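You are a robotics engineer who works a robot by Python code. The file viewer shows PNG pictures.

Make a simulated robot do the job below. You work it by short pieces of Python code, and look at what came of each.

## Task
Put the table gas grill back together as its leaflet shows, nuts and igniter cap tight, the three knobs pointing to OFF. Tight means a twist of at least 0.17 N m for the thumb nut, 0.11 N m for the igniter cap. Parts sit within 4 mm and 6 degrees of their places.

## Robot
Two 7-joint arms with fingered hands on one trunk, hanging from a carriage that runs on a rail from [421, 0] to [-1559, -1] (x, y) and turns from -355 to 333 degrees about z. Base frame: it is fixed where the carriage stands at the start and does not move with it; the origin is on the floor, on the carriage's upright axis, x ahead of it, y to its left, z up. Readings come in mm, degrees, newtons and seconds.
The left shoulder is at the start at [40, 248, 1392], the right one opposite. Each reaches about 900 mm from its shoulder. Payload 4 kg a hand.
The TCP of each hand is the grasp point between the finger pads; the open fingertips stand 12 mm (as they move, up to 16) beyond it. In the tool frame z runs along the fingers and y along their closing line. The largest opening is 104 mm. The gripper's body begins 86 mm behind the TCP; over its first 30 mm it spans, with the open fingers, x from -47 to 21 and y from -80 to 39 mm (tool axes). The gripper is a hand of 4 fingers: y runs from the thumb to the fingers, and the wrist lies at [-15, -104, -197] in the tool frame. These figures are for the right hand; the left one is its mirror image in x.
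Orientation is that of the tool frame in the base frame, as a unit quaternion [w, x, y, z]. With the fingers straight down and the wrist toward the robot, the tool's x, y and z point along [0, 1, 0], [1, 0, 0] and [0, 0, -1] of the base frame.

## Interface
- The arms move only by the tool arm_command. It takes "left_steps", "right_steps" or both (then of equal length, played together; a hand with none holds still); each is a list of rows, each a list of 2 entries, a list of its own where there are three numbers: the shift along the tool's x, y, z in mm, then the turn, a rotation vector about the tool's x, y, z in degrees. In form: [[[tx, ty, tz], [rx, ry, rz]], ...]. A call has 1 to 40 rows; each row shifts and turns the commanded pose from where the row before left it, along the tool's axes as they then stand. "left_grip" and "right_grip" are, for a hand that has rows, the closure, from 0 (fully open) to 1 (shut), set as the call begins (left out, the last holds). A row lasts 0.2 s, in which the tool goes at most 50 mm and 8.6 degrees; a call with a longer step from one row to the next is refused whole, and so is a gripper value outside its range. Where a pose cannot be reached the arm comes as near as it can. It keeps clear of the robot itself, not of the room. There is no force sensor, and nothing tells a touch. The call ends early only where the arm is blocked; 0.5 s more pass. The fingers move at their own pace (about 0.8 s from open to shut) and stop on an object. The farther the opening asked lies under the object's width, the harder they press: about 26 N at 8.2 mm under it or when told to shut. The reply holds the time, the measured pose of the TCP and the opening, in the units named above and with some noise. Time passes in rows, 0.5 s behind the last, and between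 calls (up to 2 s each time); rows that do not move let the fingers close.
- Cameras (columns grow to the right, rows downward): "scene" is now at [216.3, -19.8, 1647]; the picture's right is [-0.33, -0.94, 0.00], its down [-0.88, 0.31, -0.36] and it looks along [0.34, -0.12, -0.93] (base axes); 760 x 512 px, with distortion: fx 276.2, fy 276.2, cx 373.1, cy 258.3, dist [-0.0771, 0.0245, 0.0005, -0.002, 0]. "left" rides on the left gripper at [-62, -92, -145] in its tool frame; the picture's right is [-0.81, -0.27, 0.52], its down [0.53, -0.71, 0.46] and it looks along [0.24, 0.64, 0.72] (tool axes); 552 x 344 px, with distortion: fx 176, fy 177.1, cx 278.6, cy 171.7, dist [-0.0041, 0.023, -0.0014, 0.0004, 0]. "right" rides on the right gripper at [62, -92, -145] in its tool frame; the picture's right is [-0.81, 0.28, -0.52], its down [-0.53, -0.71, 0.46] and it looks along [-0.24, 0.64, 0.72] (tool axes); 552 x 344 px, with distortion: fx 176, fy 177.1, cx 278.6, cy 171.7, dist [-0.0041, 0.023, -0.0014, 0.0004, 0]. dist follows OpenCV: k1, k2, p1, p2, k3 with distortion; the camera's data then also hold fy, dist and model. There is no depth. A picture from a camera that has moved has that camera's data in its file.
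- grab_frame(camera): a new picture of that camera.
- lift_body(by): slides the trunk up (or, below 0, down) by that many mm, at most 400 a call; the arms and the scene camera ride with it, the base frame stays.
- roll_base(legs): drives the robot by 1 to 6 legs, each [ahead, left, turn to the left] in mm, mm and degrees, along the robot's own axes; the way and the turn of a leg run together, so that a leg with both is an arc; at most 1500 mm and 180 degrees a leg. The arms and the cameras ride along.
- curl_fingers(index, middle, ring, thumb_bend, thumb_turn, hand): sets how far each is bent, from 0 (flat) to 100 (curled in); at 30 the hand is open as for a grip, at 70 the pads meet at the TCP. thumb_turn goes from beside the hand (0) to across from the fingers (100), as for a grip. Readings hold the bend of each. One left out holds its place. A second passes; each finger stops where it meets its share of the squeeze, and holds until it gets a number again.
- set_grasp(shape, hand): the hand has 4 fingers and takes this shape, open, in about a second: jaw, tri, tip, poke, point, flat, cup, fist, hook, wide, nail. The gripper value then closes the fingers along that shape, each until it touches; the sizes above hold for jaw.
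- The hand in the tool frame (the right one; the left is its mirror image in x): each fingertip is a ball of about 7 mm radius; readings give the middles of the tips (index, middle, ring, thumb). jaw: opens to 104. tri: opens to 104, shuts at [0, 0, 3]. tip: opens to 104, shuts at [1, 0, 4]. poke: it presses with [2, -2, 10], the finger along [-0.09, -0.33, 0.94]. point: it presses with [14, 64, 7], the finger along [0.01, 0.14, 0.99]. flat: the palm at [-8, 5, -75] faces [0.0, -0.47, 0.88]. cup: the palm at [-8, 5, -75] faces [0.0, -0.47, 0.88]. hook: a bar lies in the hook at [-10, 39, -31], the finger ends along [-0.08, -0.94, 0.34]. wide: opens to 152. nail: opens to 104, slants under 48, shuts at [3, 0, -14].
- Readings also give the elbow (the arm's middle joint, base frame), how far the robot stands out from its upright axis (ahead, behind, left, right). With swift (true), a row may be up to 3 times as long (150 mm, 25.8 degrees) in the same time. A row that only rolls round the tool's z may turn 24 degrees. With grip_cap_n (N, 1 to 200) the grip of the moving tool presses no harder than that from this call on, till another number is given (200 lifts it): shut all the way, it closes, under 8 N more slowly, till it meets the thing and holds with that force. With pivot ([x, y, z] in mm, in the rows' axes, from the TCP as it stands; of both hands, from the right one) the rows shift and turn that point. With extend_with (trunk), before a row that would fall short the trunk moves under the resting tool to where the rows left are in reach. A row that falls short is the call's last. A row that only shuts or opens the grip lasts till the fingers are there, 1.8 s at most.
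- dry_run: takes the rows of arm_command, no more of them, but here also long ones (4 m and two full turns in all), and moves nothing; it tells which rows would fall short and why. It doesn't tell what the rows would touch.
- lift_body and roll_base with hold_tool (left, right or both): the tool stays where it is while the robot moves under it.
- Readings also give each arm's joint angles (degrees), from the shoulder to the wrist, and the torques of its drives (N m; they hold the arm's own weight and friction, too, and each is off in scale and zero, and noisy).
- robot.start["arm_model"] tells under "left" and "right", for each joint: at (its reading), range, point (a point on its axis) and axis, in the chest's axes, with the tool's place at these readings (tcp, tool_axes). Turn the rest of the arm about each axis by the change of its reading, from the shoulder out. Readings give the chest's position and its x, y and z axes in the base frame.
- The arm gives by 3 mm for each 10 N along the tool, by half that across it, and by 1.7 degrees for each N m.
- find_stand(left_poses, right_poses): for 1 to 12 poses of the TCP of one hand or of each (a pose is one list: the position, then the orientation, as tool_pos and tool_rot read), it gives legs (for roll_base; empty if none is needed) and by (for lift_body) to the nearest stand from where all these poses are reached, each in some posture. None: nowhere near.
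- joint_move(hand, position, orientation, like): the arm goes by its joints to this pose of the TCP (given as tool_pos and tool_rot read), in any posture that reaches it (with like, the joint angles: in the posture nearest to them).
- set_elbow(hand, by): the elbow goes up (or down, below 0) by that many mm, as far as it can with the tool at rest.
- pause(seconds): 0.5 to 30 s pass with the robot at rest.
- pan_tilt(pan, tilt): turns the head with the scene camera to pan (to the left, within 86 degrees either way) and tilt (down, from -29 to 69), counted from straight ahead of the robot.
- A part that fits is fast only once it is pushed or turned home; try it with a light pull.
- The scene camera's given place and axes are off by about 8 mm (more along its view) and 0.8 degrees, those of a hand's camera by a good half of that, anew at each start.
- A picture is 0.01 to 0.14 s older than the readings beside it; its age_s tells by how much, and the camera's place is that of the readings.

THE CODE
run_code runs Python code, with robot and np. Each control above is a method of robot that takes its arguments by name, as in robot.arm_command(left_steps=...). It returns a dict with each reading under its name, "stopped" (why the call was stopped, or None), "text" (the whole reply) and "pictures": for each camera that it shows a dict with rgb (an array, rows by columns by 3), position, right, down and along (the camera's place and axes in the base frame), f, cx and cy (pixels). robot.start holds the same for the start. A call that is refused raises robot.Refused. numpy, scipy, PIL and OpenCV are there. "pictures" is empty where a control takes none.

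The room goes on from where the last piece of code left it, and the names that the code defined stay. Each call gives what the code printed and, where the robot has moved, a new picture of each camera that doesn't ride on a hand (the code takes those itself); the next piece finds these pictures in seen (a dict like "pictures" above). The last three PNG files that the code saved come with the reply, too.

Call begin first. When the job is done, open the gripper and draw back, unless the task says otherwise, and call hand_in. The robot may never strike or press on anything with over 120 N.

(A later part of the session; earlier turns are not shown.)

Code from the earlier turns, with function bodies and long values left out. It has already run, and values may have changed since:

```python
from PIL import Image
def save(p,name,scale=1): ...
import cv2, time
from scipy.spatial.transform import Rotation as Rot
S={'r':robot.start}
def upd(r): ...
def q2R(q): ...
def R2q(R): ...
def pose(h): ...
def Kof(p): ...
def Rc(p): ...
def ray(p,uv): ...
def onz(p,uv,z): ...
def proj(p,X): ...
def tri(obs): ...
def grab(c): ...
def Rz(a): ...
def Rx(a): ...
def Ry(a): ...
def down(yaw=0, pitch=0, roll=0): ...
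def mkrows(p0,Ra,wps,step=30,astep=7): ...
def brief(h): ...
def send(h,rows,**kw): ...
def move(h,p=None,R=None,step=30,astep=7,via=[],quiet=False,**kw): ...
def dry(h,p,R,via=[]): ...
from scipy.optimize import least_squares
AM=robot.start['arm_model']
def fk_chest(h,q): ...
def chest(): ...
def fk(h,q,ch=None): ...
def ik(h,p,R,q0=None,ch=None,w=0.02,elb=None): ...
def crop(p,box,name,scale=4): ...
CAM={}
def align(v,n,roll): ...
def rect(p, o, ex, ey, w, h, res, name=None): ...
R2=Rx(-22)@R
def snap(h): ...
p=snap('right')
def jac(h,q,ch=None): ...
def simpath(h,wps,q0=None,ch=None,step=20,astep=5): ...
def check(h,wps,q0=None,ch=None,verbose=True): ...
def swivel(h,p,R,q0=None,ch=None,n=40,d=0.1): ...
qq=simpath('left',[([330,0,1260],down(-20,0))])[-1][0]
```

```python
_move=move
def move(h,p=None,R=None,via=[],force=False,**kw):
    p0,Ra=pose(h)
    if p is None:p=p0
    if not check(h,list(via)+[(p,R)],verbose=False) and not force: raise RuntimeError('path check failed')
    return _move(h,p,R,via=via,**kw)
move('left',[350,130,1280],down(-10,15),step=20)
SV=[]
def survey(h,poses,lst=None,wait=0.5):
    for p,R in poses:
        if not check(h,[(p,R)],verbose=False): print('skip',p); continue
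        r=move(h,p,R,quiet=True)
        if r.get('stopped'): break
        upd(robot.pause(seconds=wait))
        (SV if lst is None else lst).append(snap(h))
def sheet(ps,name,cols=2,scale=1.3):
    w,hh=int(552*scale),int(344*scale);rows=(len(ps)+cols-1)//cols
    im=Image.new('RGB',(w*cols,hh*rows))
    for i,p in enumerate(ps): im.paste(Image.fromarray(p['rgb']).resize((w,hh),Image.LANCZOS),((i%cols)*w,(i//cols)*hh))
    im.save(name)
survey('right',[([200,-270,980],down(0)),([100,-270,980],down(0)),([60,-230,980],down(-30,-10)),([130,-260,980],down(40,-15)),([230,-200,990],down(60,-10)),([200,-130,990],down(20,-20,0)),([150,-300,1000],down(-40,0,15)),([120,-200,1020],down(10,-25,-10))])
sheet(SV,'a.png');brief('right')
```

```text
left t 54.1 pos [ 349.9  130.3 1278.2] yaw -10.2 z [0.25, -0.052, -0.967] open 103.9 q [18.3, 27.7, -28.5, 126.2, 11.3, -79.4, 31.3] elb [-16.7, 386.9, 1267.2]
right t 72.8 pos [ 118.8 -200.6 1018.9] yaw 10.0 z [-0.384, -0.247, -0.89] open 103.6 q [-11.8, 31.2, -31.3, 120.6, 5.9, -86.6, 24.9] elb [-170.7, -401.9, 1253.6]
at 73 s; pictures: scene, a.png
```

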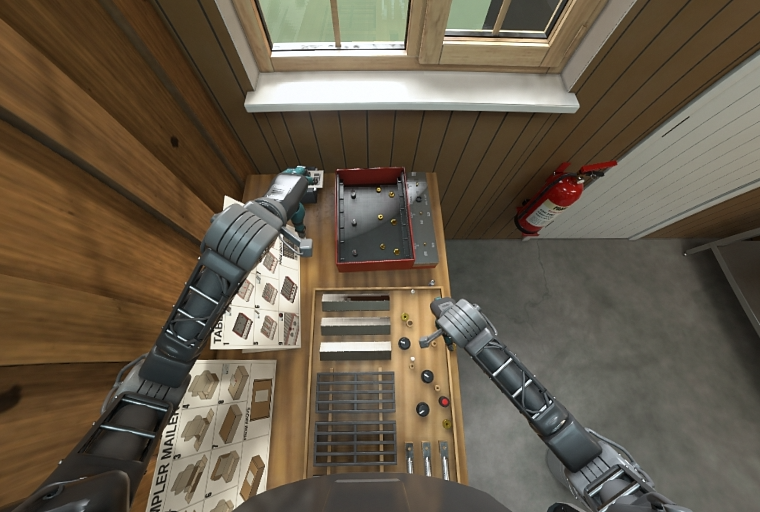

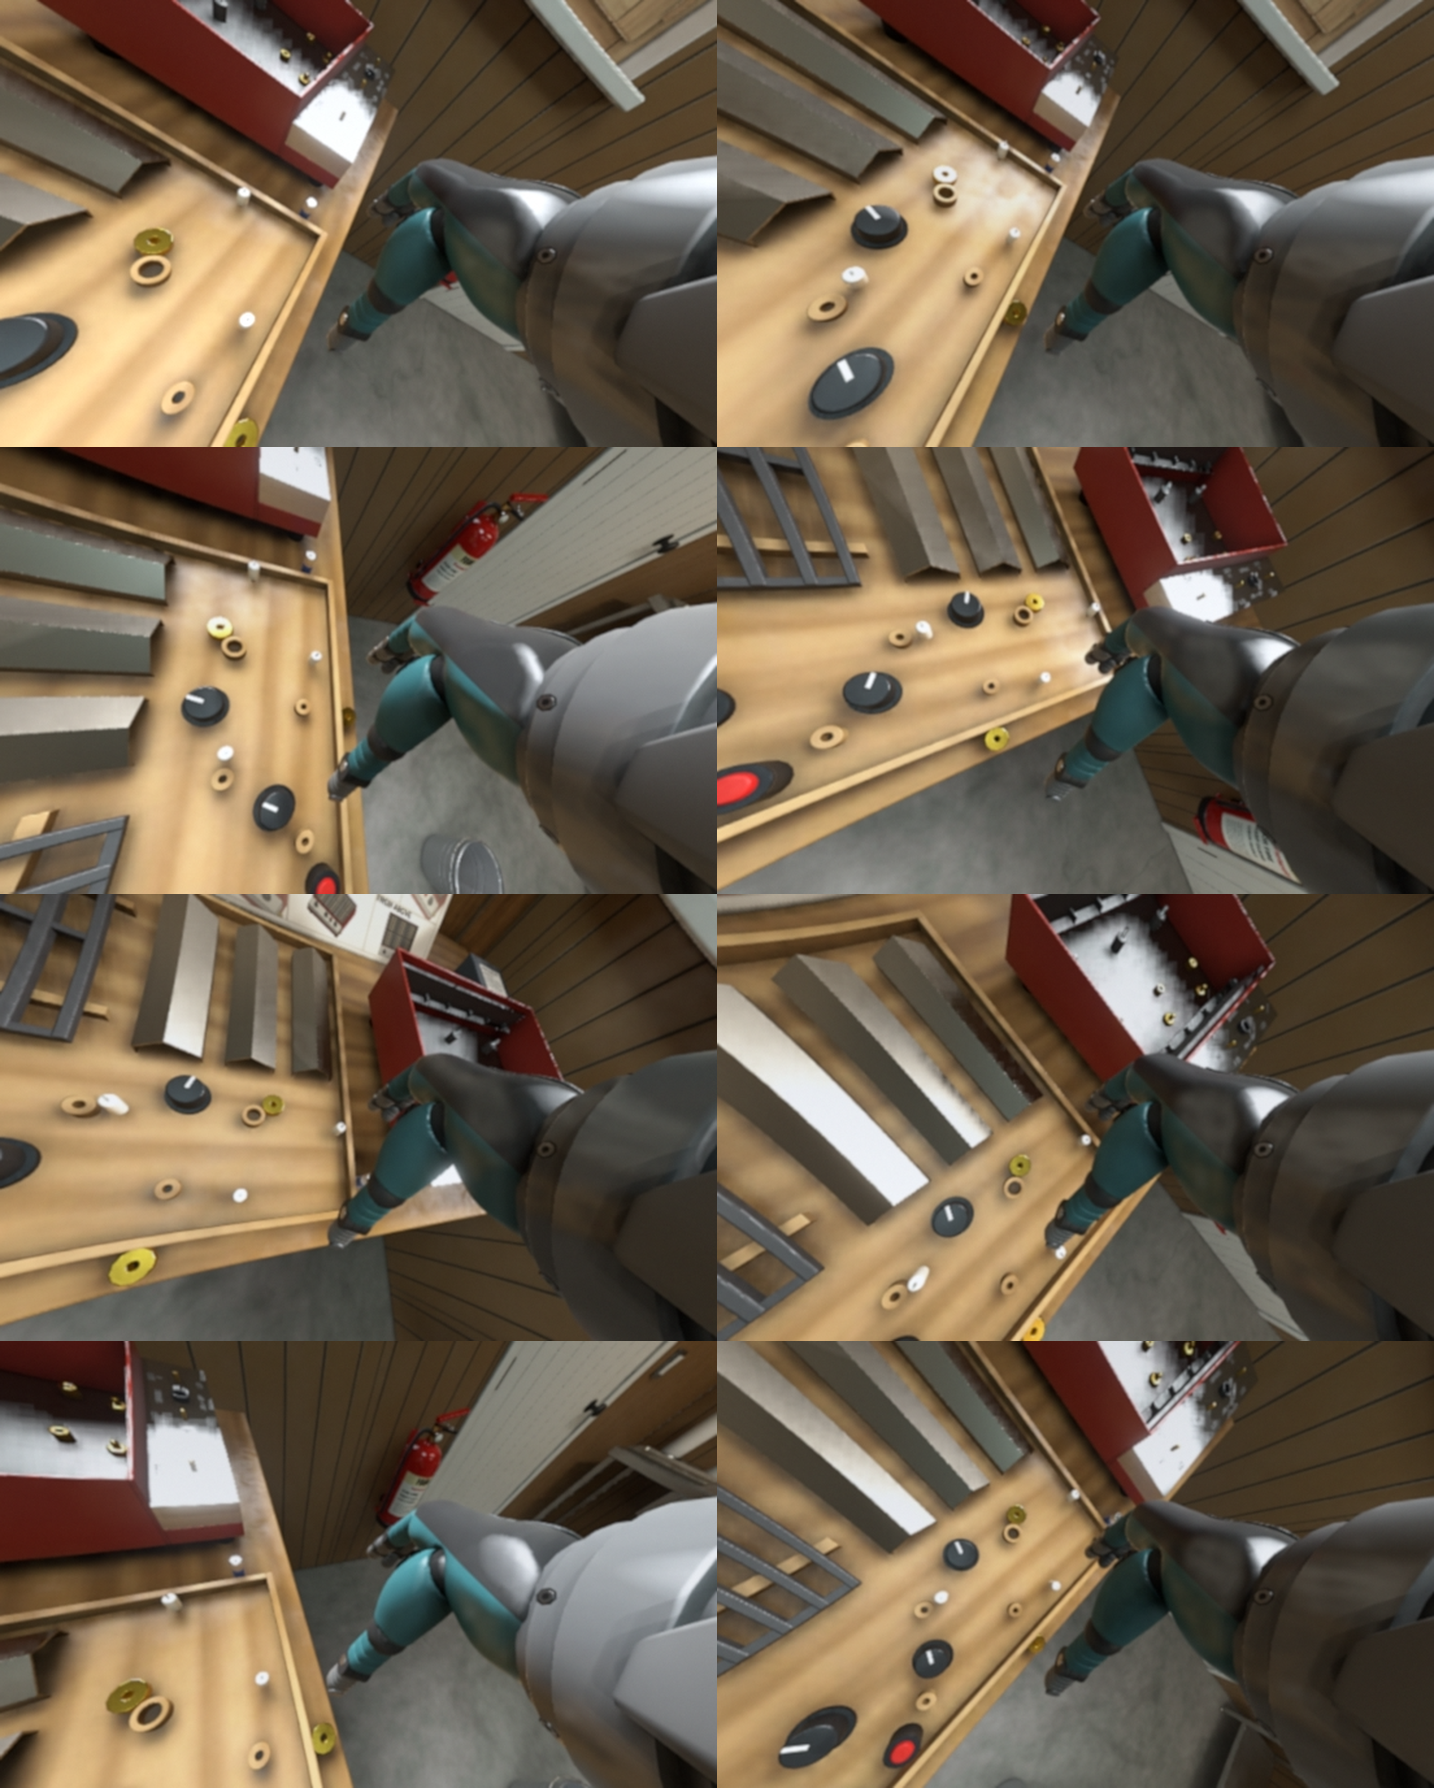

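```python
def sp(i,x,y,scale=1.3,cols=2):
    w,hh=int(552*scale),int(344*scale)
    return ((x-(i%cols)*w+0.5)*552/w-0.5,(y-(i//cols)*hh+0.5)*344/hh-0.5)
picks={
'nutA':{0:(153,240),1:(945,173),2:(220,627),3:(1035,602),4:(272,1104),5:(1020,1165),6:(128,1695),7:(1017,1514)},
'ringA':{0:(151,269),1:(945,193),2:(234,646),3:(1022,614),4:(253,1114),5:(1014,1187),6:(150,1713),7:(1012,1533)},
'ringB':{0:(177,397),1:(973,276),2:(303,707),3:(991,686),4:(167,1188),5:(1009,1284),6:(259,1755),7:(1015,1610)},
'ringC':{1:(827,307),2:(222,779),3:(900,637),4:(79,1105),5:(894,1296),7:(923,1610)},
'ringD':{2:(305,842),3:(828,736),7:(926,1701)},
'nutB':{0:(241,440),1:(1016,313),2:(348,716),3:(997,739),4:(133,1266),6:(323,1738),7:(1037,1644)},
'e1':{0:(244,193),1:(1002,146),2:(254,566),3:(1094,605),4:(341,1127),5:(1086,1139),6:(168,1599),7:(1074,1494)},
'e2':{0:(247,320),1:(1015,233),2:(316,656),3:(1046,677),4:(240,1195),5:(1061,1252),6:(262,1678),7:(1056,1585)},
'e3':{1:(852,274),2:(225,752),3:(922,626),4:(108,1101),5:(915,1283),7:(941,1597)},
'bat':{0:(312,202),1:(1055,157),2:(311,555),6:(235,1560)},
'cap':{2:(326,887),3:(735,787),7:(903,1751)},
}
LM={}
for k,d in picks.items():
    X,res=tri([(SV[i],sp(i,*xy)) for i,xy in d.items()]);LM[k]=X;print(k,X,res)
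def patch(p,X,size=30,res=0.2):
    return rect(p,np.array(X)+[size/2,size/2,0],[0,-1,0],[-1,0,0],size,size,res)
rows=[np.hstack([patch(p,LM[k]) for p in SV]) for k in LM]
Image.fromarray(np.vstack(rows)).save('a.png')
```

```text
nutA [ 175.8 -116.1  879.8] [[-2.3, 0.2], [-0.6, 0.6], [-2.1, -1.2], [0.3, 1.1], [0.7, 3.0], [1.4, 1.3], [-7.9, 3.3], [0.5, -0.0]]
ringA [ 155.3 -130.3  878. ] [[-3.7, 0.2], [-0.6, 0.0], [-2.4, -0.5], [1.6, 1.9], [-0.1, 3.4], [1.0, 1.1], [-7.5, 4.0], [0.9, -0.2]]
ringB [  90.3 -205.   875.3] [[-2.8, 0.6], [-0.3, 0.4], [-1.8, -0.7], [0.6, 1.4], [-1.0, 4.6], [1.4, 1.3], [-4.8, 3.5], [0.3, -0.3]]
ringC [  24.8 -130.5  876.9] [[-3.0, -0.4], [-3.4, -0.2], [0.3, 0.8], [-3.0, 2.2], [1.2, 1.4], [0.6, -0.9]]
ringD [ -37.7 -204.7  884.3] [[-1.4, -0.7], [-1.1, 0.5], [0.6, 0.8]]
nutB [  78.7 -261.7  874.6] [[-2.6, 1.7], [0.1, -0.8], [-1.3, -0.5], [1.0, 1.2], [-3.8, 6.9], [-2.8, 2.0], [0.5, -0.1]]
e1 [ 254.8 -143.7  893.5] [[-2.8, -0.7], [0.5, -0.1], [-2.3, -1.4], [1.1, 2.8], [-0.2, 2.4], [0.3, 1.2], [-5.5, 1.3], [0.8, -0.2]]
e2 [ 147.9 -217.1  893.3] [[-2.4, -0.2], [-0.6, 0.0], [-1.4, -1.1], [0.4, 1.6], [-0.4, 4.5], [0.9, 1.0], [-4.2, 1.7], [0.4, 0.3]]
e3 [  46.6 -131.4  895.5] [[-1.9, -0.8], [-3.5, 0.1], [1.1, 0.9], [-2.4, 1.7], [1.5, 1.1], [-0.2, -0.3]]
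bat [ 286.2 -212.5  905.1] [[-0.4, 0.7], [1.1, 1.2], [-0.2, -0.9], [-1.9, -0.1]]
cap [ -72.3 -220.3  895.7] [[-1.3, 1.2], [-0.4, 0.1], [1.6, -0.0]]
at 73 s; pictures: a.png
```

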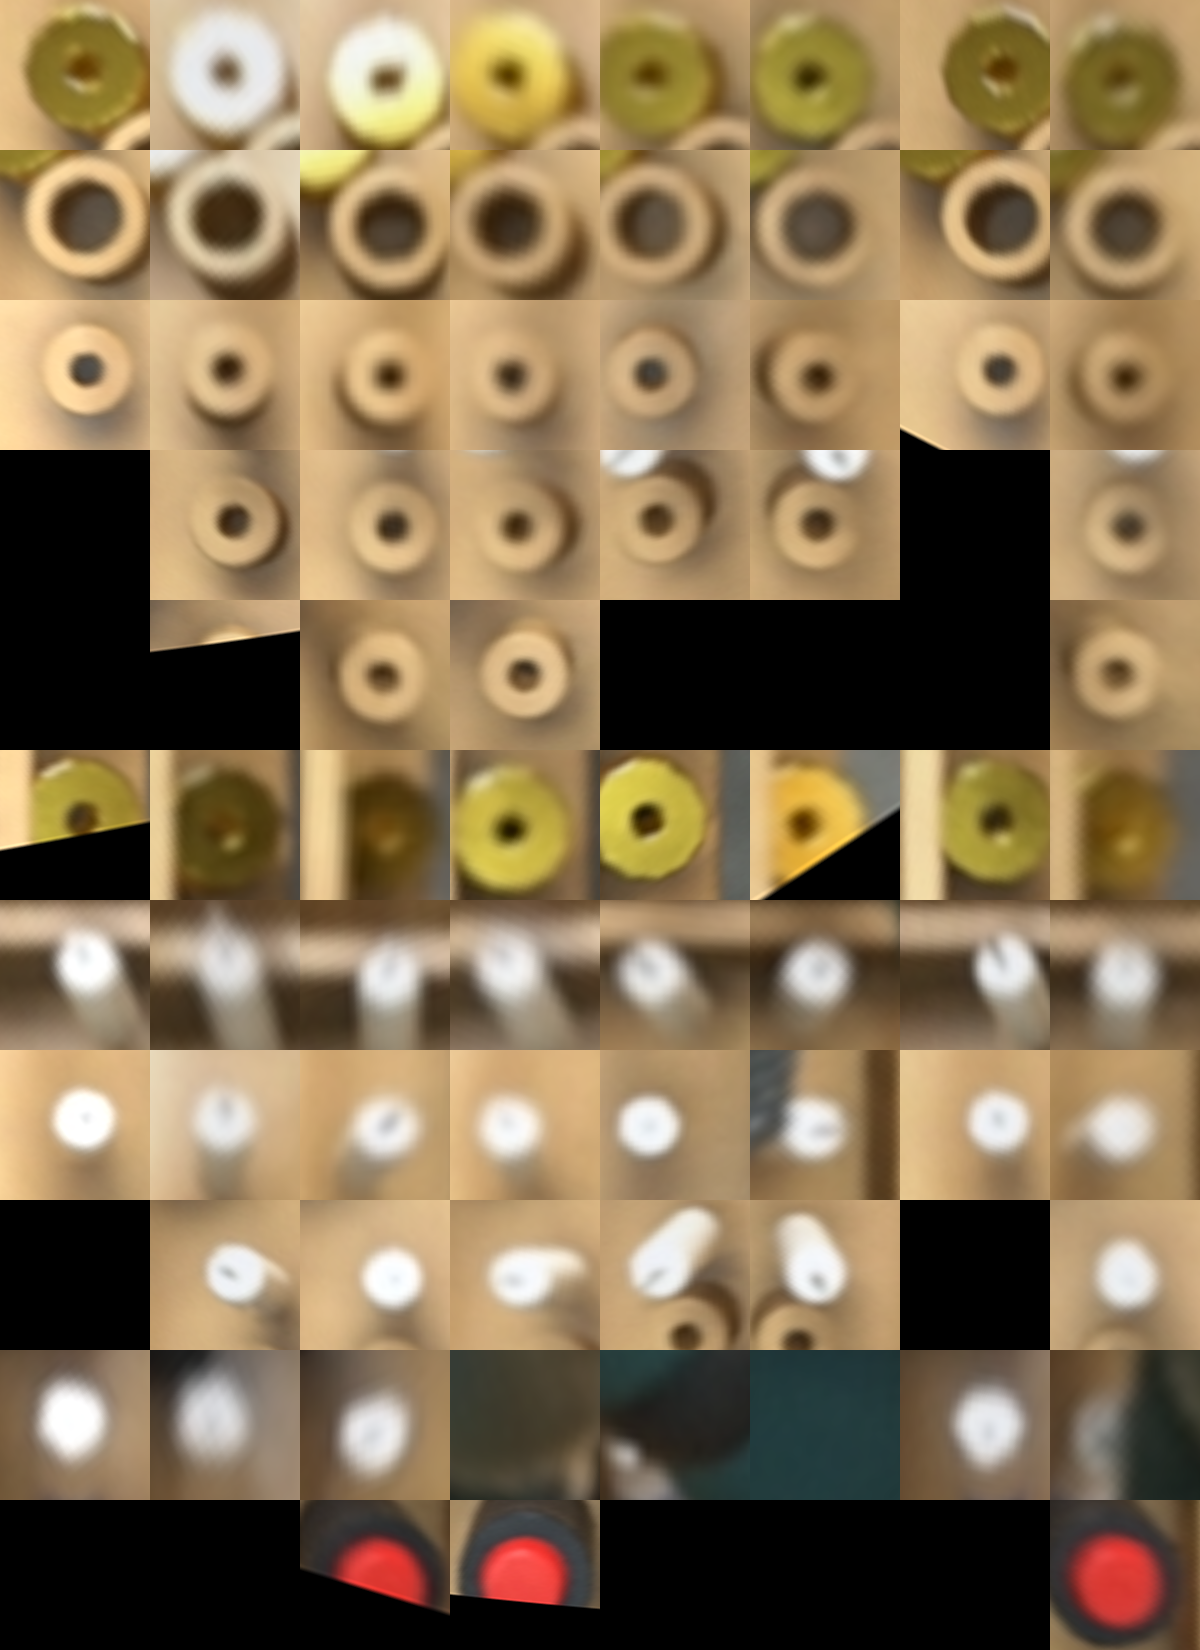

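```python
from scipy.ndimage import map_coordinates, gaussian_filter
for p in SV:
    print(p['TR'].T@(p['position']-p['tp']), np.round(np.degrees(Rot.from_matrix(CAM['right'][1].T@p['TR'].T@Rc(p)).as_rotvec()),2).tolist())
def circfit(p,X,radii,size=44,res=0.2,search=8,chan=None):
    # radii: list of (r,polarity): polarity +1 if brighter outside
    im=patch(p,X,size,res).astype(float);valid=cv2.erode((im.sum(2)>0).astype(np.uint8),np.ones((9,9)))
    g=gaussian_filter(im.mean(2) if chan is None else im@np.array(chan),1.5);gy,gx=np.gradient(g);gx*=valid;gy*=valid
    n=g.shape[0];c=size/2/res;th=np.linspace(0,2*np.pi,72,endpoint=False);cs,sn=np.cos(th),np.sin(th)
    def sc(cx,cy):
        s=0
        for r,pol in radii:
            xs=np.asarray(cx)[...,None]+r/res*cs;ys=np.asarray(cy)[...,None]+r/res*sn
            v=(map_coordinates(gx,[ys,xs],order=1)*cs+map_coordinates(gy,[ys,xs],order=1)*sn)
            v=v*pol if pol else abs(v)
            s=s+(np.sign(v)*np.sqrt(abs(v))).mean(-1)
        return s
    d=np.arange(-search/res,search/res+1,2);CX,CY=np.meshgrid(c+d,c+d);s=sc(CX,CY);i=np.unravel_index(s.argmax(),s.shape)
    d=np.arange(-3,3.01,0.25);CX,CY=np.meshgrid(CX[i]+d,CY[i]+d);s=sc(CX,CY);i=np.unravel_index(s.argmax(),s.shape)
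    Xn=np.array(X)+[-(CY[i]-c)*res,-(CX[i]-c)*res,0]
    return Xn,s.max()
RAD={'nutA':[(2.9,1)],'ringA':[(7.6,1)],'ringB':[(3.1,1)],'ringC':[(3.1,1)],'ringD':[(3.1,1)],'nutB':[(2.9,1)],'e2':[(6,-1)],'e3':[(6,-1)],'e1':[(6,-1)]}
OBS=[]
for k,rd in RAD.items():
    for i,xy in picks[k].items():
        if (k,i) in[('nutB',0),('nutB',1),('nutB',2),('nutB',7),('e2',5),('e3',4),('e3',5),('e3',3),('e1',1),('e1',3)]: continue
        X0=onz(SV[i],sp(i,*xy),LM[k][2]);Xn,s=circfit(SV[i],X0,rd,search=2.5)
        OBS.append((SV[i],k,proj(SV[i],Xn)))
def corr(p,x):
    q=dict(p);R=Rc(p);q['position']=p['position']+R@x[:3];R2=R@Rot.from_rotvec(np.radians(x[3:6])).as_matrix()
    q['right'],q['down'],q['along']=R2.T
    if len(x)>6: q['f']=p['f']*(1+x[6]/100);q['fy']=p['fy']*(1+x[6]/100);q['cx']=p['cx']+x[7];q['cy']=p['cy']+x[8]
    return q
def bundle(OBS,LM,sp_=0.4,sr=0.1,spx=0.3,intr=False,fixed=(),verbose=True):
    names=sorted({o[1] for o in OBS}-set(fixed));pics=[]
    for o in OBS:
        if not any(o[0] is q for q in pics): pics.append(o[0])
    hs=sorted({p['h'] for p in pics});nc=9
    by=[[o for o in OBS if o[0] is p] for p in pics]
    x0=np.r_[np.zeros(nc*len(hs)),np.zeros(6*len(pics)),np.concatenate([LM[k] for k in names]) if names else []]
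    def unpack(x):
        C={h:x[nc*i:nc*i+nc] for i,h in enumerate(hs)};D=x[nc*len(hs):nc*len(hs)+6*len(pics)].reshape(-1,6)
        L=dict(LM);L.update(zip(names,x[nc*len(hs)+6*len(pics):].reshape(-1,3)));return C,D,L
    def f(x,raw=False):
        C,D,L=unpack(x);out=[]
        for p,d,ob in zip(pics,D,by):
            q=corr(p,C[p['h']]+np.r_[d,0,0,0])
            out.append((proj(q,[L[o[1]] for o in ob]).reshape(-1,2)-np.array([o[2] for o in ob])).ravel()/spx)
        if raw: return [o*spx for o in out]
        out.append((D/np.array([sp_]*3+[sr]*3)).ravel())
        for h in hs: out.append(C[h]/np.array([6,6,6,1,1,1]+([1,2,2] if intr else[1e-3]*3)))
        return np.concatenate(out)
    s=least_squares(f,x0,loss='soft_l1',f_scale=2);C,D,L=unpack(s.x)
    cov=np.linalg.inv(s.jac.T@s.jac);sd=np.sqrt(np.diag(cov))
    if verbose:
        for i,h in enumerate(hs): print(h,np.round(C[h],2).tolist(),'sd',np.round(sd[nc*i:nc*i+nc],2).tolist())
        print('rms px',np.sqrt(np.mean(np.concatenate(f(s.x,True))**2)).round(3),'pose dev rms',np.round(D.std(0),2).tolist(),'cost',round(s.cost,1))
    return C,D,L,f(s.x,True)
C,D,L,res=bundle(OBS,LM);print(L)
C,D,L,res=bundle(OBS,LM,intr=True);print(L)
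C,D,L,res=bundle(OBS,LM,sp_=0.01,sr=0.002);print(L)
```

```text
[  61.5  -91.7 -146. ] [-0.11, 0.14, -0.04]
[  63.6  -88.8 -143. ] [-0.05, 0.11, -0.0]
[  64.3  -90.6 -145.3] [-0.16, 0.05, -0.21]
[  62.1  -91.3 -145.3] [-0.03, 0.1, -0.01]
[  62.8  -91.  -144.1] [-0.12, 0.26, -0.11]
[  62.6  -92.3 -144.7] [-0.01, 0.06, -0.13]
[  62.2  -91.4 -143.7] [0.09, 0.15, -0.09]
[  62.8  -91.4 -145.7] [-0.16, 0.14, -0.18]
right [2.06, 0.55, -7.91, -0.41, -0.42, 0.33, -0.0, -0.0, -0.0] sd [1.04, 1.21, 1.63, 0.2, 0.2, 0.23, 0.0, 0.0, 0.0]
rms px 0.12 pose dev rms [0.19, 0.16, 0.34, 0.06, 0.07, 0.03] cost 16.8
{'nutA': array([ 172.4, -114.4,  882.5]), 'ringA': array([ 151.2, -129.6,  883.4]), 'ringB': array([  85.1, -204.3,  880.8]), 'ringC': array([  19.3, -129.5,  880.8]), 'ringD': array([ -47. , -204.3,  880.6]), 'nutB': array([  73.1, -261.3,  876. ]), 'e1': array([ 252.1, -143.8,  897.6]), 'e2': array([ 143.2, -216.5,  897.8]), 'e3': array([  41.7, -130.5,  896.9]), 'bat': array([ 286.2, -212.5,  905.1]), 'cap': array([ -72.3, -220.3,  895.7])}
right [1.81, -1.12, -9.29, -0.33, -0.3, 0.2, 0.34, 0.13, -1.28] sd [1.3, 1.54, 2.11, 0.22, 0.23, 0.24, 0.54, 0.72, 0.64]
rms px 0.111 pose dev rms [0.19, 0.14, 0.29, 0.06, 0.06, 0.03] cost 14.6
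{'nutA': array([ 172.3, -114.4,  882.4]), 'ringA': array([ 151.1, -129.7,  883.4]), 'ringB': array([  85.1, -204.5,  881.1]), 'ringC': array([  19.3, -129.6,  881.3]), 'ringD': array([ -46.6, -204.4,  881.7]), 'nutB': array([  73.1, -261.3,  876.1]), 'e1': array([ 252.1, -143.8,  897.3]), 'e2': array([ 143.2, -216.5,  898. ]), 'e3': array([  41.7, -130.5,  897.7]), 'bat': array([ 286.2, -212.5,  905.1]), 'cap': array([ -72.3, -220.3,  895.7])}
right [2.3, -1.61, -8.55, -0.78, -0.45, 0.17, 0.0, -0.0, -0.0] sd [0.73, 0.94, 0.49, 0.15, 0.15, 0.11, 0.0, 0.0, 0.0]
rms px 0.487 pose dev rms [0.0, 0.0, 0.0, 0.0, 0.0, 0.0] cost 92.3
{'nutA': array([ 172.3, -114.3,  882.7]), 'ringA': array([ 151. , -129.5,  883.7]), 'ringB': array([  84.7, -204.2,  882. ]), 'ringC': array([  19.1, -129.1,  881.6]), 'ringD': array([ -46.9, -204.1,  882. ]), 'nutB': array([  73.1, -261.2,  876.6]), 'e1': array([ 252.3, -143.8,  897.2]), 'e2': array([ 143.3, -216.4,  897.9]), 'e3': array([  41.6, -130.1,  897.7]), 'bat': array([ 286.2, -212.5,  905.1]), 'cap': array([ -72.3, -220.3,  895.7])}
at 73 s; pictures: none, as the robot has not moved
```

```python
LM.update(L)
CAL={'right':np.array([2.06,0.55,-7.91,-0.41,-0.42,0.33]),'left':np.zeros(6)}
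move('right',[200,-250,1080],down(0))
r=upd(robot.set_elbow(hand='left',by=-30)); brief('left')
r=upd(robot.roll_base(legs=[[230,0,0]])); print(r['chest position'],r['chest axes'],r['robot x, y, heading'])
GV=[]
survey('right',[([440,-150,1040],down(0,-10)),([560,-150,1040],down(0,-10)),([680,-130,1040],down(0,-15)),([660,-40,1040],down(50,-15)),([520,-40,1040],down(50,-15)),([470,-60,1040],down(-10,-20,-10)),([500,-260,1020],down(-20,-10)),([620,-270,1020],down(30,-15))],GV)
sheet(GV,'a.png');brief('right')
```

```text
right t 74.4 pos [ 200.7 -249.6 1080.1] yaw 0.2 z [0.006, 0.0, -1.0] open 103.6 q [-23.1, 36.4, -13.5, 128.6, 5.4, -62.2, 35.6] elb [-214.9, -435.5, 1281.8]
left t 75.4 pos [ 349.7  130.1 1278.7] yaw -10.2 z [0.25, -0.049, -0.967] open 103.9 q [14.1, 19.5, -23.0, 126.2, 7.7, -80.8, 22.7] elb [-33.2, 344.3, 1245.6]
[54.1, -0.4, 1538.2] [[1.0, -0.0014, -0.0001], [0.0014, 1.0, -0.0001], [0.0001, 0.0001, 1.0]] [51.7, -1.6, -0.2]
right t 95.6 pos [ 621.2 -269.  1021.7] yaw 30.4 z [-0.22, -0.125, -0.967] open 103.6 q [29.7, 33.0, -38.9, 73.3, 47.7, -60.9, -11.3] elb [252.8, -410.2, 1308.5]
at 96 s; pictures: scene, a.png
```

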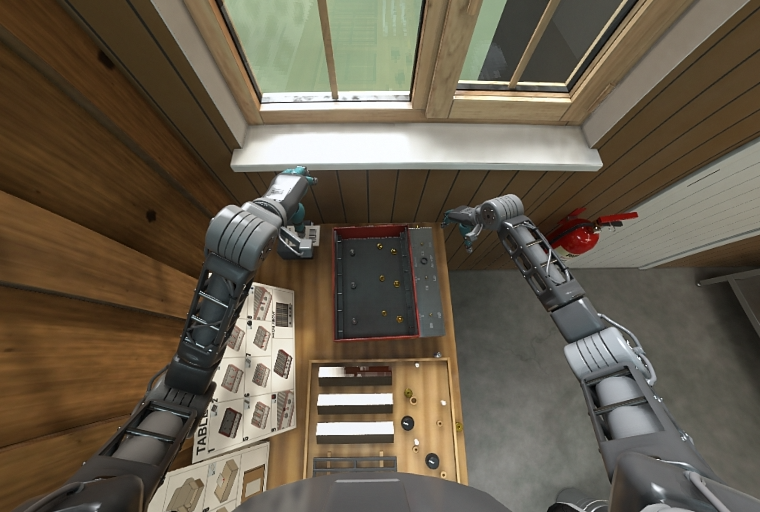

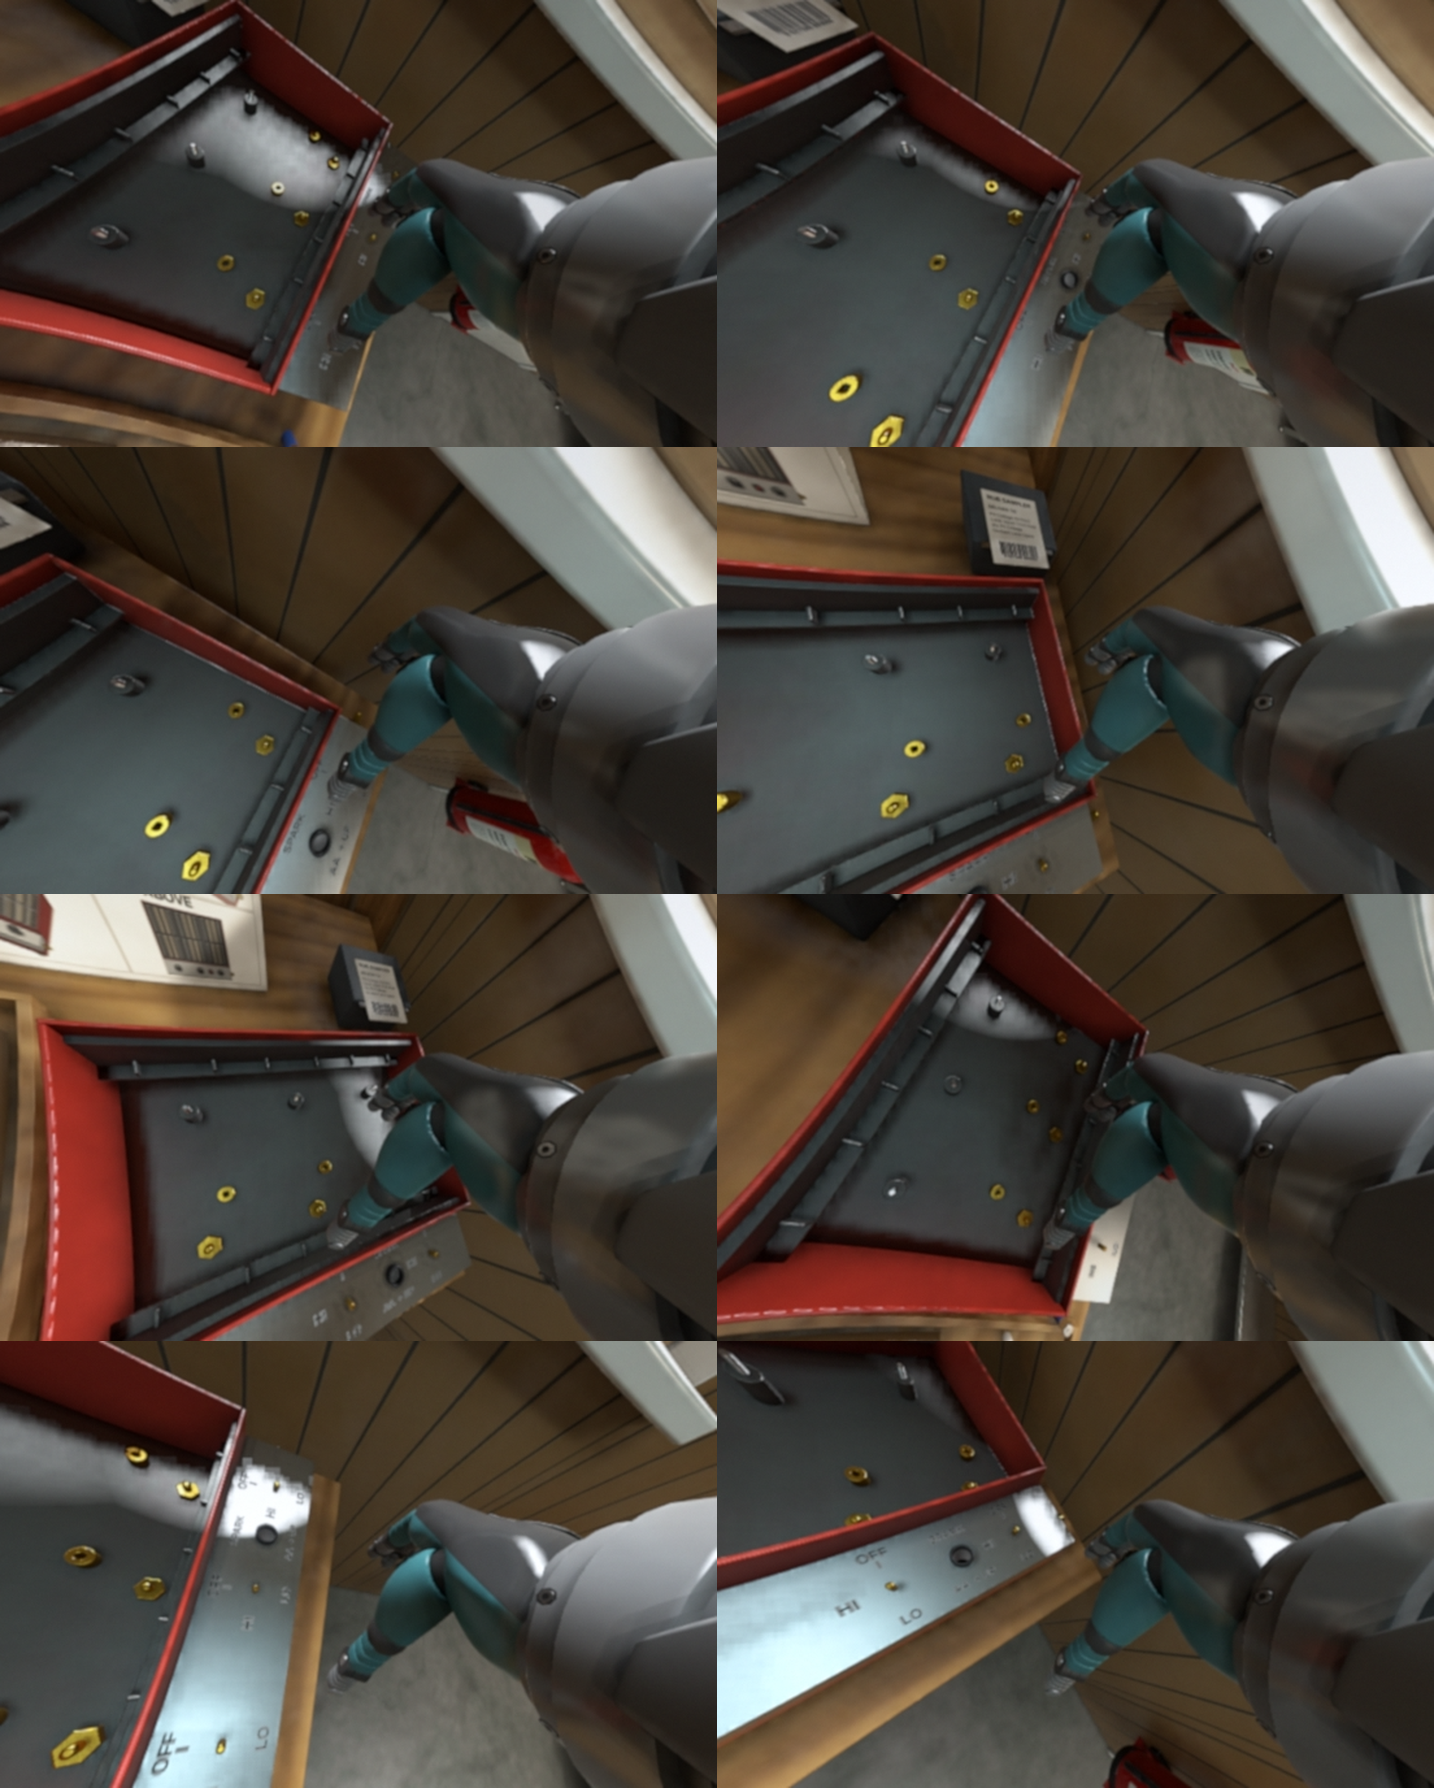

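```python
def cal(p): return corr(p,CAL[p['h']]) if p['h'] in CAL else p
gp={
's1':{0:(225,262),4:(226,1194),5:(997,1192)},
's2':{0:(278,188),1:(844,387),2:(157,825),3:(914,748),4:(325,1166),5:(1033,1106),6:(81,1555),7:(856,1473),0:(278,188)},
's3':{0:(315,135),1:(991,186),2:(236,709),3:(1023,719),5:(1061,1036),6:(136,1454),7:(967,1450)},
}
gp['s2'][1]=(938,262);gp['s2'][2]=(157,825)
for k,d in gp.items():
    X,res=tri([(cal(GV[i]),sp(i,*xy)) for i,xy in d.items()]);LM[k]=X;print(k,X,res)
gp.update({
'j1':{0:(256,298),1:(886,434),4:(209,1247),5:(1025,1218),6:(76,1746)},
'j2':{0:(301,217),1:(967,298),2:(196,864),3:(894,805),4:(317,1208),5:(1055,1134),6:(149,1587)},
'j3':{0:(334,161),1:(1015,216),2:(264,744),3:(1014,763),5:(1081,1066),6:(188,1489)},
'p1':{0:(103,233),4:(189,1111),5:(894,1187)},
'p2':{0:(194,149),1:(813,232),3:(876,661),4:(296,1100),5:(953,1083)},
'p3':{0:(250,101),1:(906,147),2:(123,683),3:(993,650),5:(996,1003)},
'cFR':{0:(391,124),1:(1079,173),2:(337,710),3:(1091,799),4:(469,1202),5:(1147,1031),6:(243,1409),7:(1044,1471)},
'cFL':{0:(238,1),1:(871,33),2:(52,556),3:(1043,579),4:(417,1037),5:(983,893)},
'cNR':{0:(274,393),5:(1064,1316)},
'k2':{3:(1044,864),4:(351,1304),6:(256,1587),7:(893,1586)},
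'k3':{0:(373,237),1:(1087,237),4:(434,1254),6:(277,1487),7:(1016,1530)},
'tube':{1:(1069,279),2:(320,842),4:(395,1274),6:(266,1534),7:(962,1556)},
})
gp['k2'].pop(3);gp['k3'][3]=(1044,864);gp['k2'][0]=gp['k3'].pop(0)
for k,d in gp.items():
    X,res=tri([(cal(GV[i]),sp(i,*xy)) for i,xy in d.items()]);LM[k]=X;print(k,X,res)
rows=[np.hstack([patch(cal(p),LM[k],30,0.2) for p in GV]) for k in ['s1','s2','s3','j1','j2','j3','p1','p2','p3']]
Image.fromarray(np.vstack(rows)).save('a.png')
```

```text
s1 [410.7 -46.  907.6] [[-0.3, 0.6], [0.1, -0.9], [0.8, -0.2]]
s2 [527.1 -41.4 905.2] [[-0.6, -0.3], [-0.5, -0.4], [2.0, -0.5], [0.5, 0.5], [0.2, -0.0], [0.1, 0.0], [-1.5, 0.4], [-0.8, 0.3]]
s3 [644.6 -36.6 904.1] [[-1.2, -0.1], [0.2, -0.8], [0.8, 0.2], [0.8, 0.6], [0.5, 0.3], [-1.3, -0.1], [-0.4, 0.3]]
s1 [410.7 -46.  907.6] [[-0.3, 0.6], [0.1, -0.9], [0.8, -0.2]]
s2 [527.1 -41.4 905.2] [[-0.6, -0.3], [-0.5, -0.4], [2.0, -0.5], [0.5, 0.5], [0.2, -0.0], [0.1, 0.0], [-1.5, 0.4], [-0.8, 0.3]]
s3 [644.6 -36.6 904.1] [[-1.2, -0.1], [0.2, -0.8], [0.8, 0.2], [0.8, 0.6], [0.5, 0.3], [-1.3, -0.1], [-0.4, 0.3]]
j1 [391.3 -95.  903.7] [[-0.9, 0.9], [0.6, -1.4], [0.5, -0.4], [0.8, -0.1], [-1.0, 0.9]]
j2 [507.8 -89.8 902. ] [[-0.3, 0.8], [0.1, -0.5], [0.7, -0.0], [0.5, -0.1], [0.3, -0.9], [0.8, 0.0], [-1.5, 0.8]]
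j3 [624.5 -85.6 901.8] [[-0.7, 0.5], [0.1, 0.0], [1.1, 0.2], [0.4, 0.1], [0.4, -0.3], [-1.4, -0.4]]
p1 [386.8  49.8 915.4] [[-0.5, 0.8], [0.5, -0.9], [1.0, 0.1]]
p2 [503.3  53.4 917.1] [[0.2, 1.7], [0.1, -0.2], [-0.9, 0.4], [0.8, -1.7], [0.8, -0.1]]
p3 [619.8  59.2 913.6] [[-0.4, -1.6], [0.2, 2.1], [1.3, 0.2], [0.3, -0.7], [0.0, 0.0]]
cFR [ 684.6 -127.8  980.9] [[-0.3, 0.2], [1.6, 1.9], [1.6, 0.1], [2.2, -2.4], [-0.7, -0.1], [-0.0, 0.8], [-1.0, 1.2], [-0.8, -2.9]]
cFL [676.  113.4 982. ] [[-1.3, -0.8], [3.1, 1.5], [3.3, 4.3], [-1.1, 2.8], [-0.7, -1.4], [-0.5, -8.2]]
cNR [ 331.2 -141.9  980.2] [[-2.3, 2.0], [1.3, -1.8]]
k2 [ 512.1 -179.8  958.7] [[0.7, -0.7], [-0.4, 0.1], [-0.4, 0.4], [0.2, 0.4]]
k3 [ 628.2 -175.8  956.7] [[0.2, -0.5], [-0.2, -0.9], [-0.5, -0.6], [-0.2, 1.2], [-0.3, 1.2]]
tube [ 568.9 -177.   954.6] [[0.6, -0.1], [0.3, -0.5], [-0.2, -0.2], [-0.4, 0.1], [-0.6, 0.0]]
at 96 s; pictures: a.png
```

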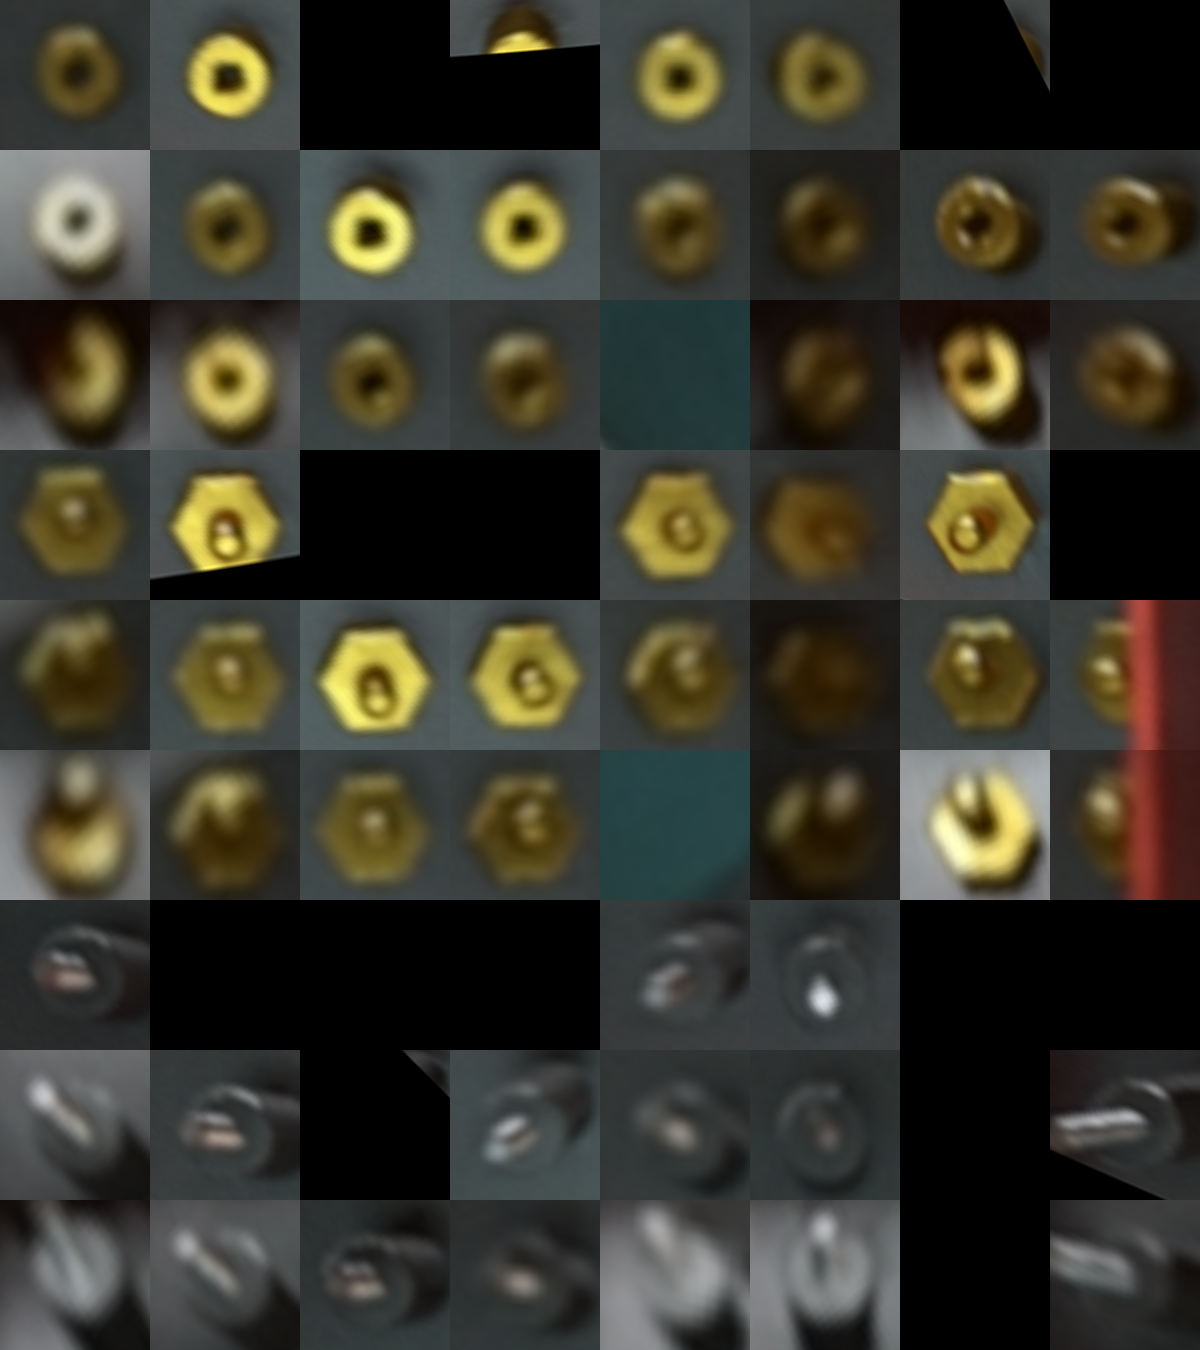

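```python
YEL=[0.5,0.5,-0.5]
RAD.update({'s1':[(3,1),(8.2,-1)],'s2':[(3,1),(8.2,-1)],'s3':[(3,1),(8.2,-1)],'j1':[(10.2,-1)],'j2':[(10.2,-1)],'j3':[(10.2,-1)]})
use={'s1':[0,1,4,5],'s2':[0,1,2,3,4,5,6,7],'s3':[1,2,3,7],'j1':[0,4,5,6],'j2':[1,2,3,6],'j3':[2,3]}
for k,ii in use.items():
    for i in ii:
        q=cal(GV[i]);Xn,s=circfit(q,LM[k],RAD[k],search=2,chan=YEL);OBS.append((GV[i],k,proj(q,Xn)))
allp=SV+GV
cp=np.mean([p['TR'].T@(p['position']-p['tp']) for p in allp],0);cR=Rot.from_matrix([p['TR'].T@Rc(p) for p in allp]).mean().as_matrix()
print(cp,np.round(cR,4).tolist())
CAM['right']=(cp,cR)
for p in allp: p['raw']=(p['position'].copy(),Rc(p))
def fuse(p,w=0.5):
    cp,cR=CAM[p['h']];pos,R=p['raw'];pos2=p['tp']+p['TR']@cp;R2=p['TR']@cR
    p['position']=pos*(1-w)+pos2*w;Rn=R@Rot.from_rotvec(w*Rot.from_matrix(R.T@R2).as_rotvec()).as_matrix()
    p['right'],p['down'],p['along']=Rn.T
for w in(0,1,0.5):
    for p in allp: fuse(p,w)
    print('w',w);C,D,L,res=bundle(OBS,LM)
print(L)
```

```text
[  62.7  -91.4 -144.8] [[-0.8101, -0.5331, -0.2441], [0.2754, -0.7135, 0.6443], [-0.5176, 0.4547, 0.7248]]
w 0
right [2.12, 1.27, -7.18, -0.26, -0.5, 0.24, 0.0, -0.0, -0.0] sd [0.95, 1.02, 1.38, 0.16, 0.17, 0.14, 0.0, 0.0, 0.0]
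rms px 0.119 pose dev rms [0.18, 0.16, 0.26, 0.05, 0.06, 0.03] cost 25.0
w 1
right [1.15, 2.17, -5.76, -0.26, -0.57, 0.08, -0.0, 0.0, -0.0] sd [0.96, 1.03, 1.37, 0.16, 0.17, 0.14, 0.0, 0.0, 0.0]
rms px 0.109 pose dev rms [0.15, 0.2, 0.24, 0.06, 0.05, 0.05] cost 22.8
w 0.5
right [1.64, 1.7, -6.47, -0.26, -0.54, 0.16, -0.0, 0.0, -0.0] sd [0.95, 1.02, 1.35, 0.16, 0.17, 0.14, 0.0, 0.0, 0.0]
rms px 0.103 pose dev rms [0.12, 0.15, 0.2, 0.05, 0.05, 0.04] cost 18.3
{'nutA': array([ 171.9, -114.2,  880.2]), 'ringA': array([ 150.7, -129.6,  881. ]), 'ringB': array([  84.7, -204.8,  878.1]), 'ringC': array([  18.3, -130. ,  878.1]), 'ringD': array([ -47.9, -205.3,  877.6]), 'nutB': array([  72.9, -262. ,  873.3]), 'e1': array([ 251.8, -143.5,  895.3]), 'e2': array([ 143.2, -216.7,  895.2]), 'e3': array([  40.8, -130.9,  894.3]), 'bat': array([ 286.2, -212.5,  905.1]), 'cap': array([ -72.3, -220.3,  895.7]), 's1': array([410.3, -46.9, 905.9]), 's2': array([526.5, -41.7, 904.7]), 's3': array([643.6, -36.2, 902.4]), 'j1': array([391.3, -95.6, 901.7]), 'j2': array([507.5, -90.6, 900.3]), 'j3': array([624.2, -86.1, 896.8]), 'p1': array([386.8,  49.8, 915.4]), 'p2': array([503.3,  53.4, 917.1]), 'p3': array([619.8,  59.2, 913.6]), 'cFR': array([ 684.6, -127.8,  980.9]), 'cFL': array([676. , 113.4, 982. ]), 'cNR': array([ 331.2, -141.9,  980.2]), 'k2': array([ 512.1, -179.8,  958.7]), 'k3': array([ 628.2, -175.8,  956.7]), 'tube': array([ 568.9, -177. ,  954.6])}
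at 96 s; pictures: none, as the robot has not moved
```

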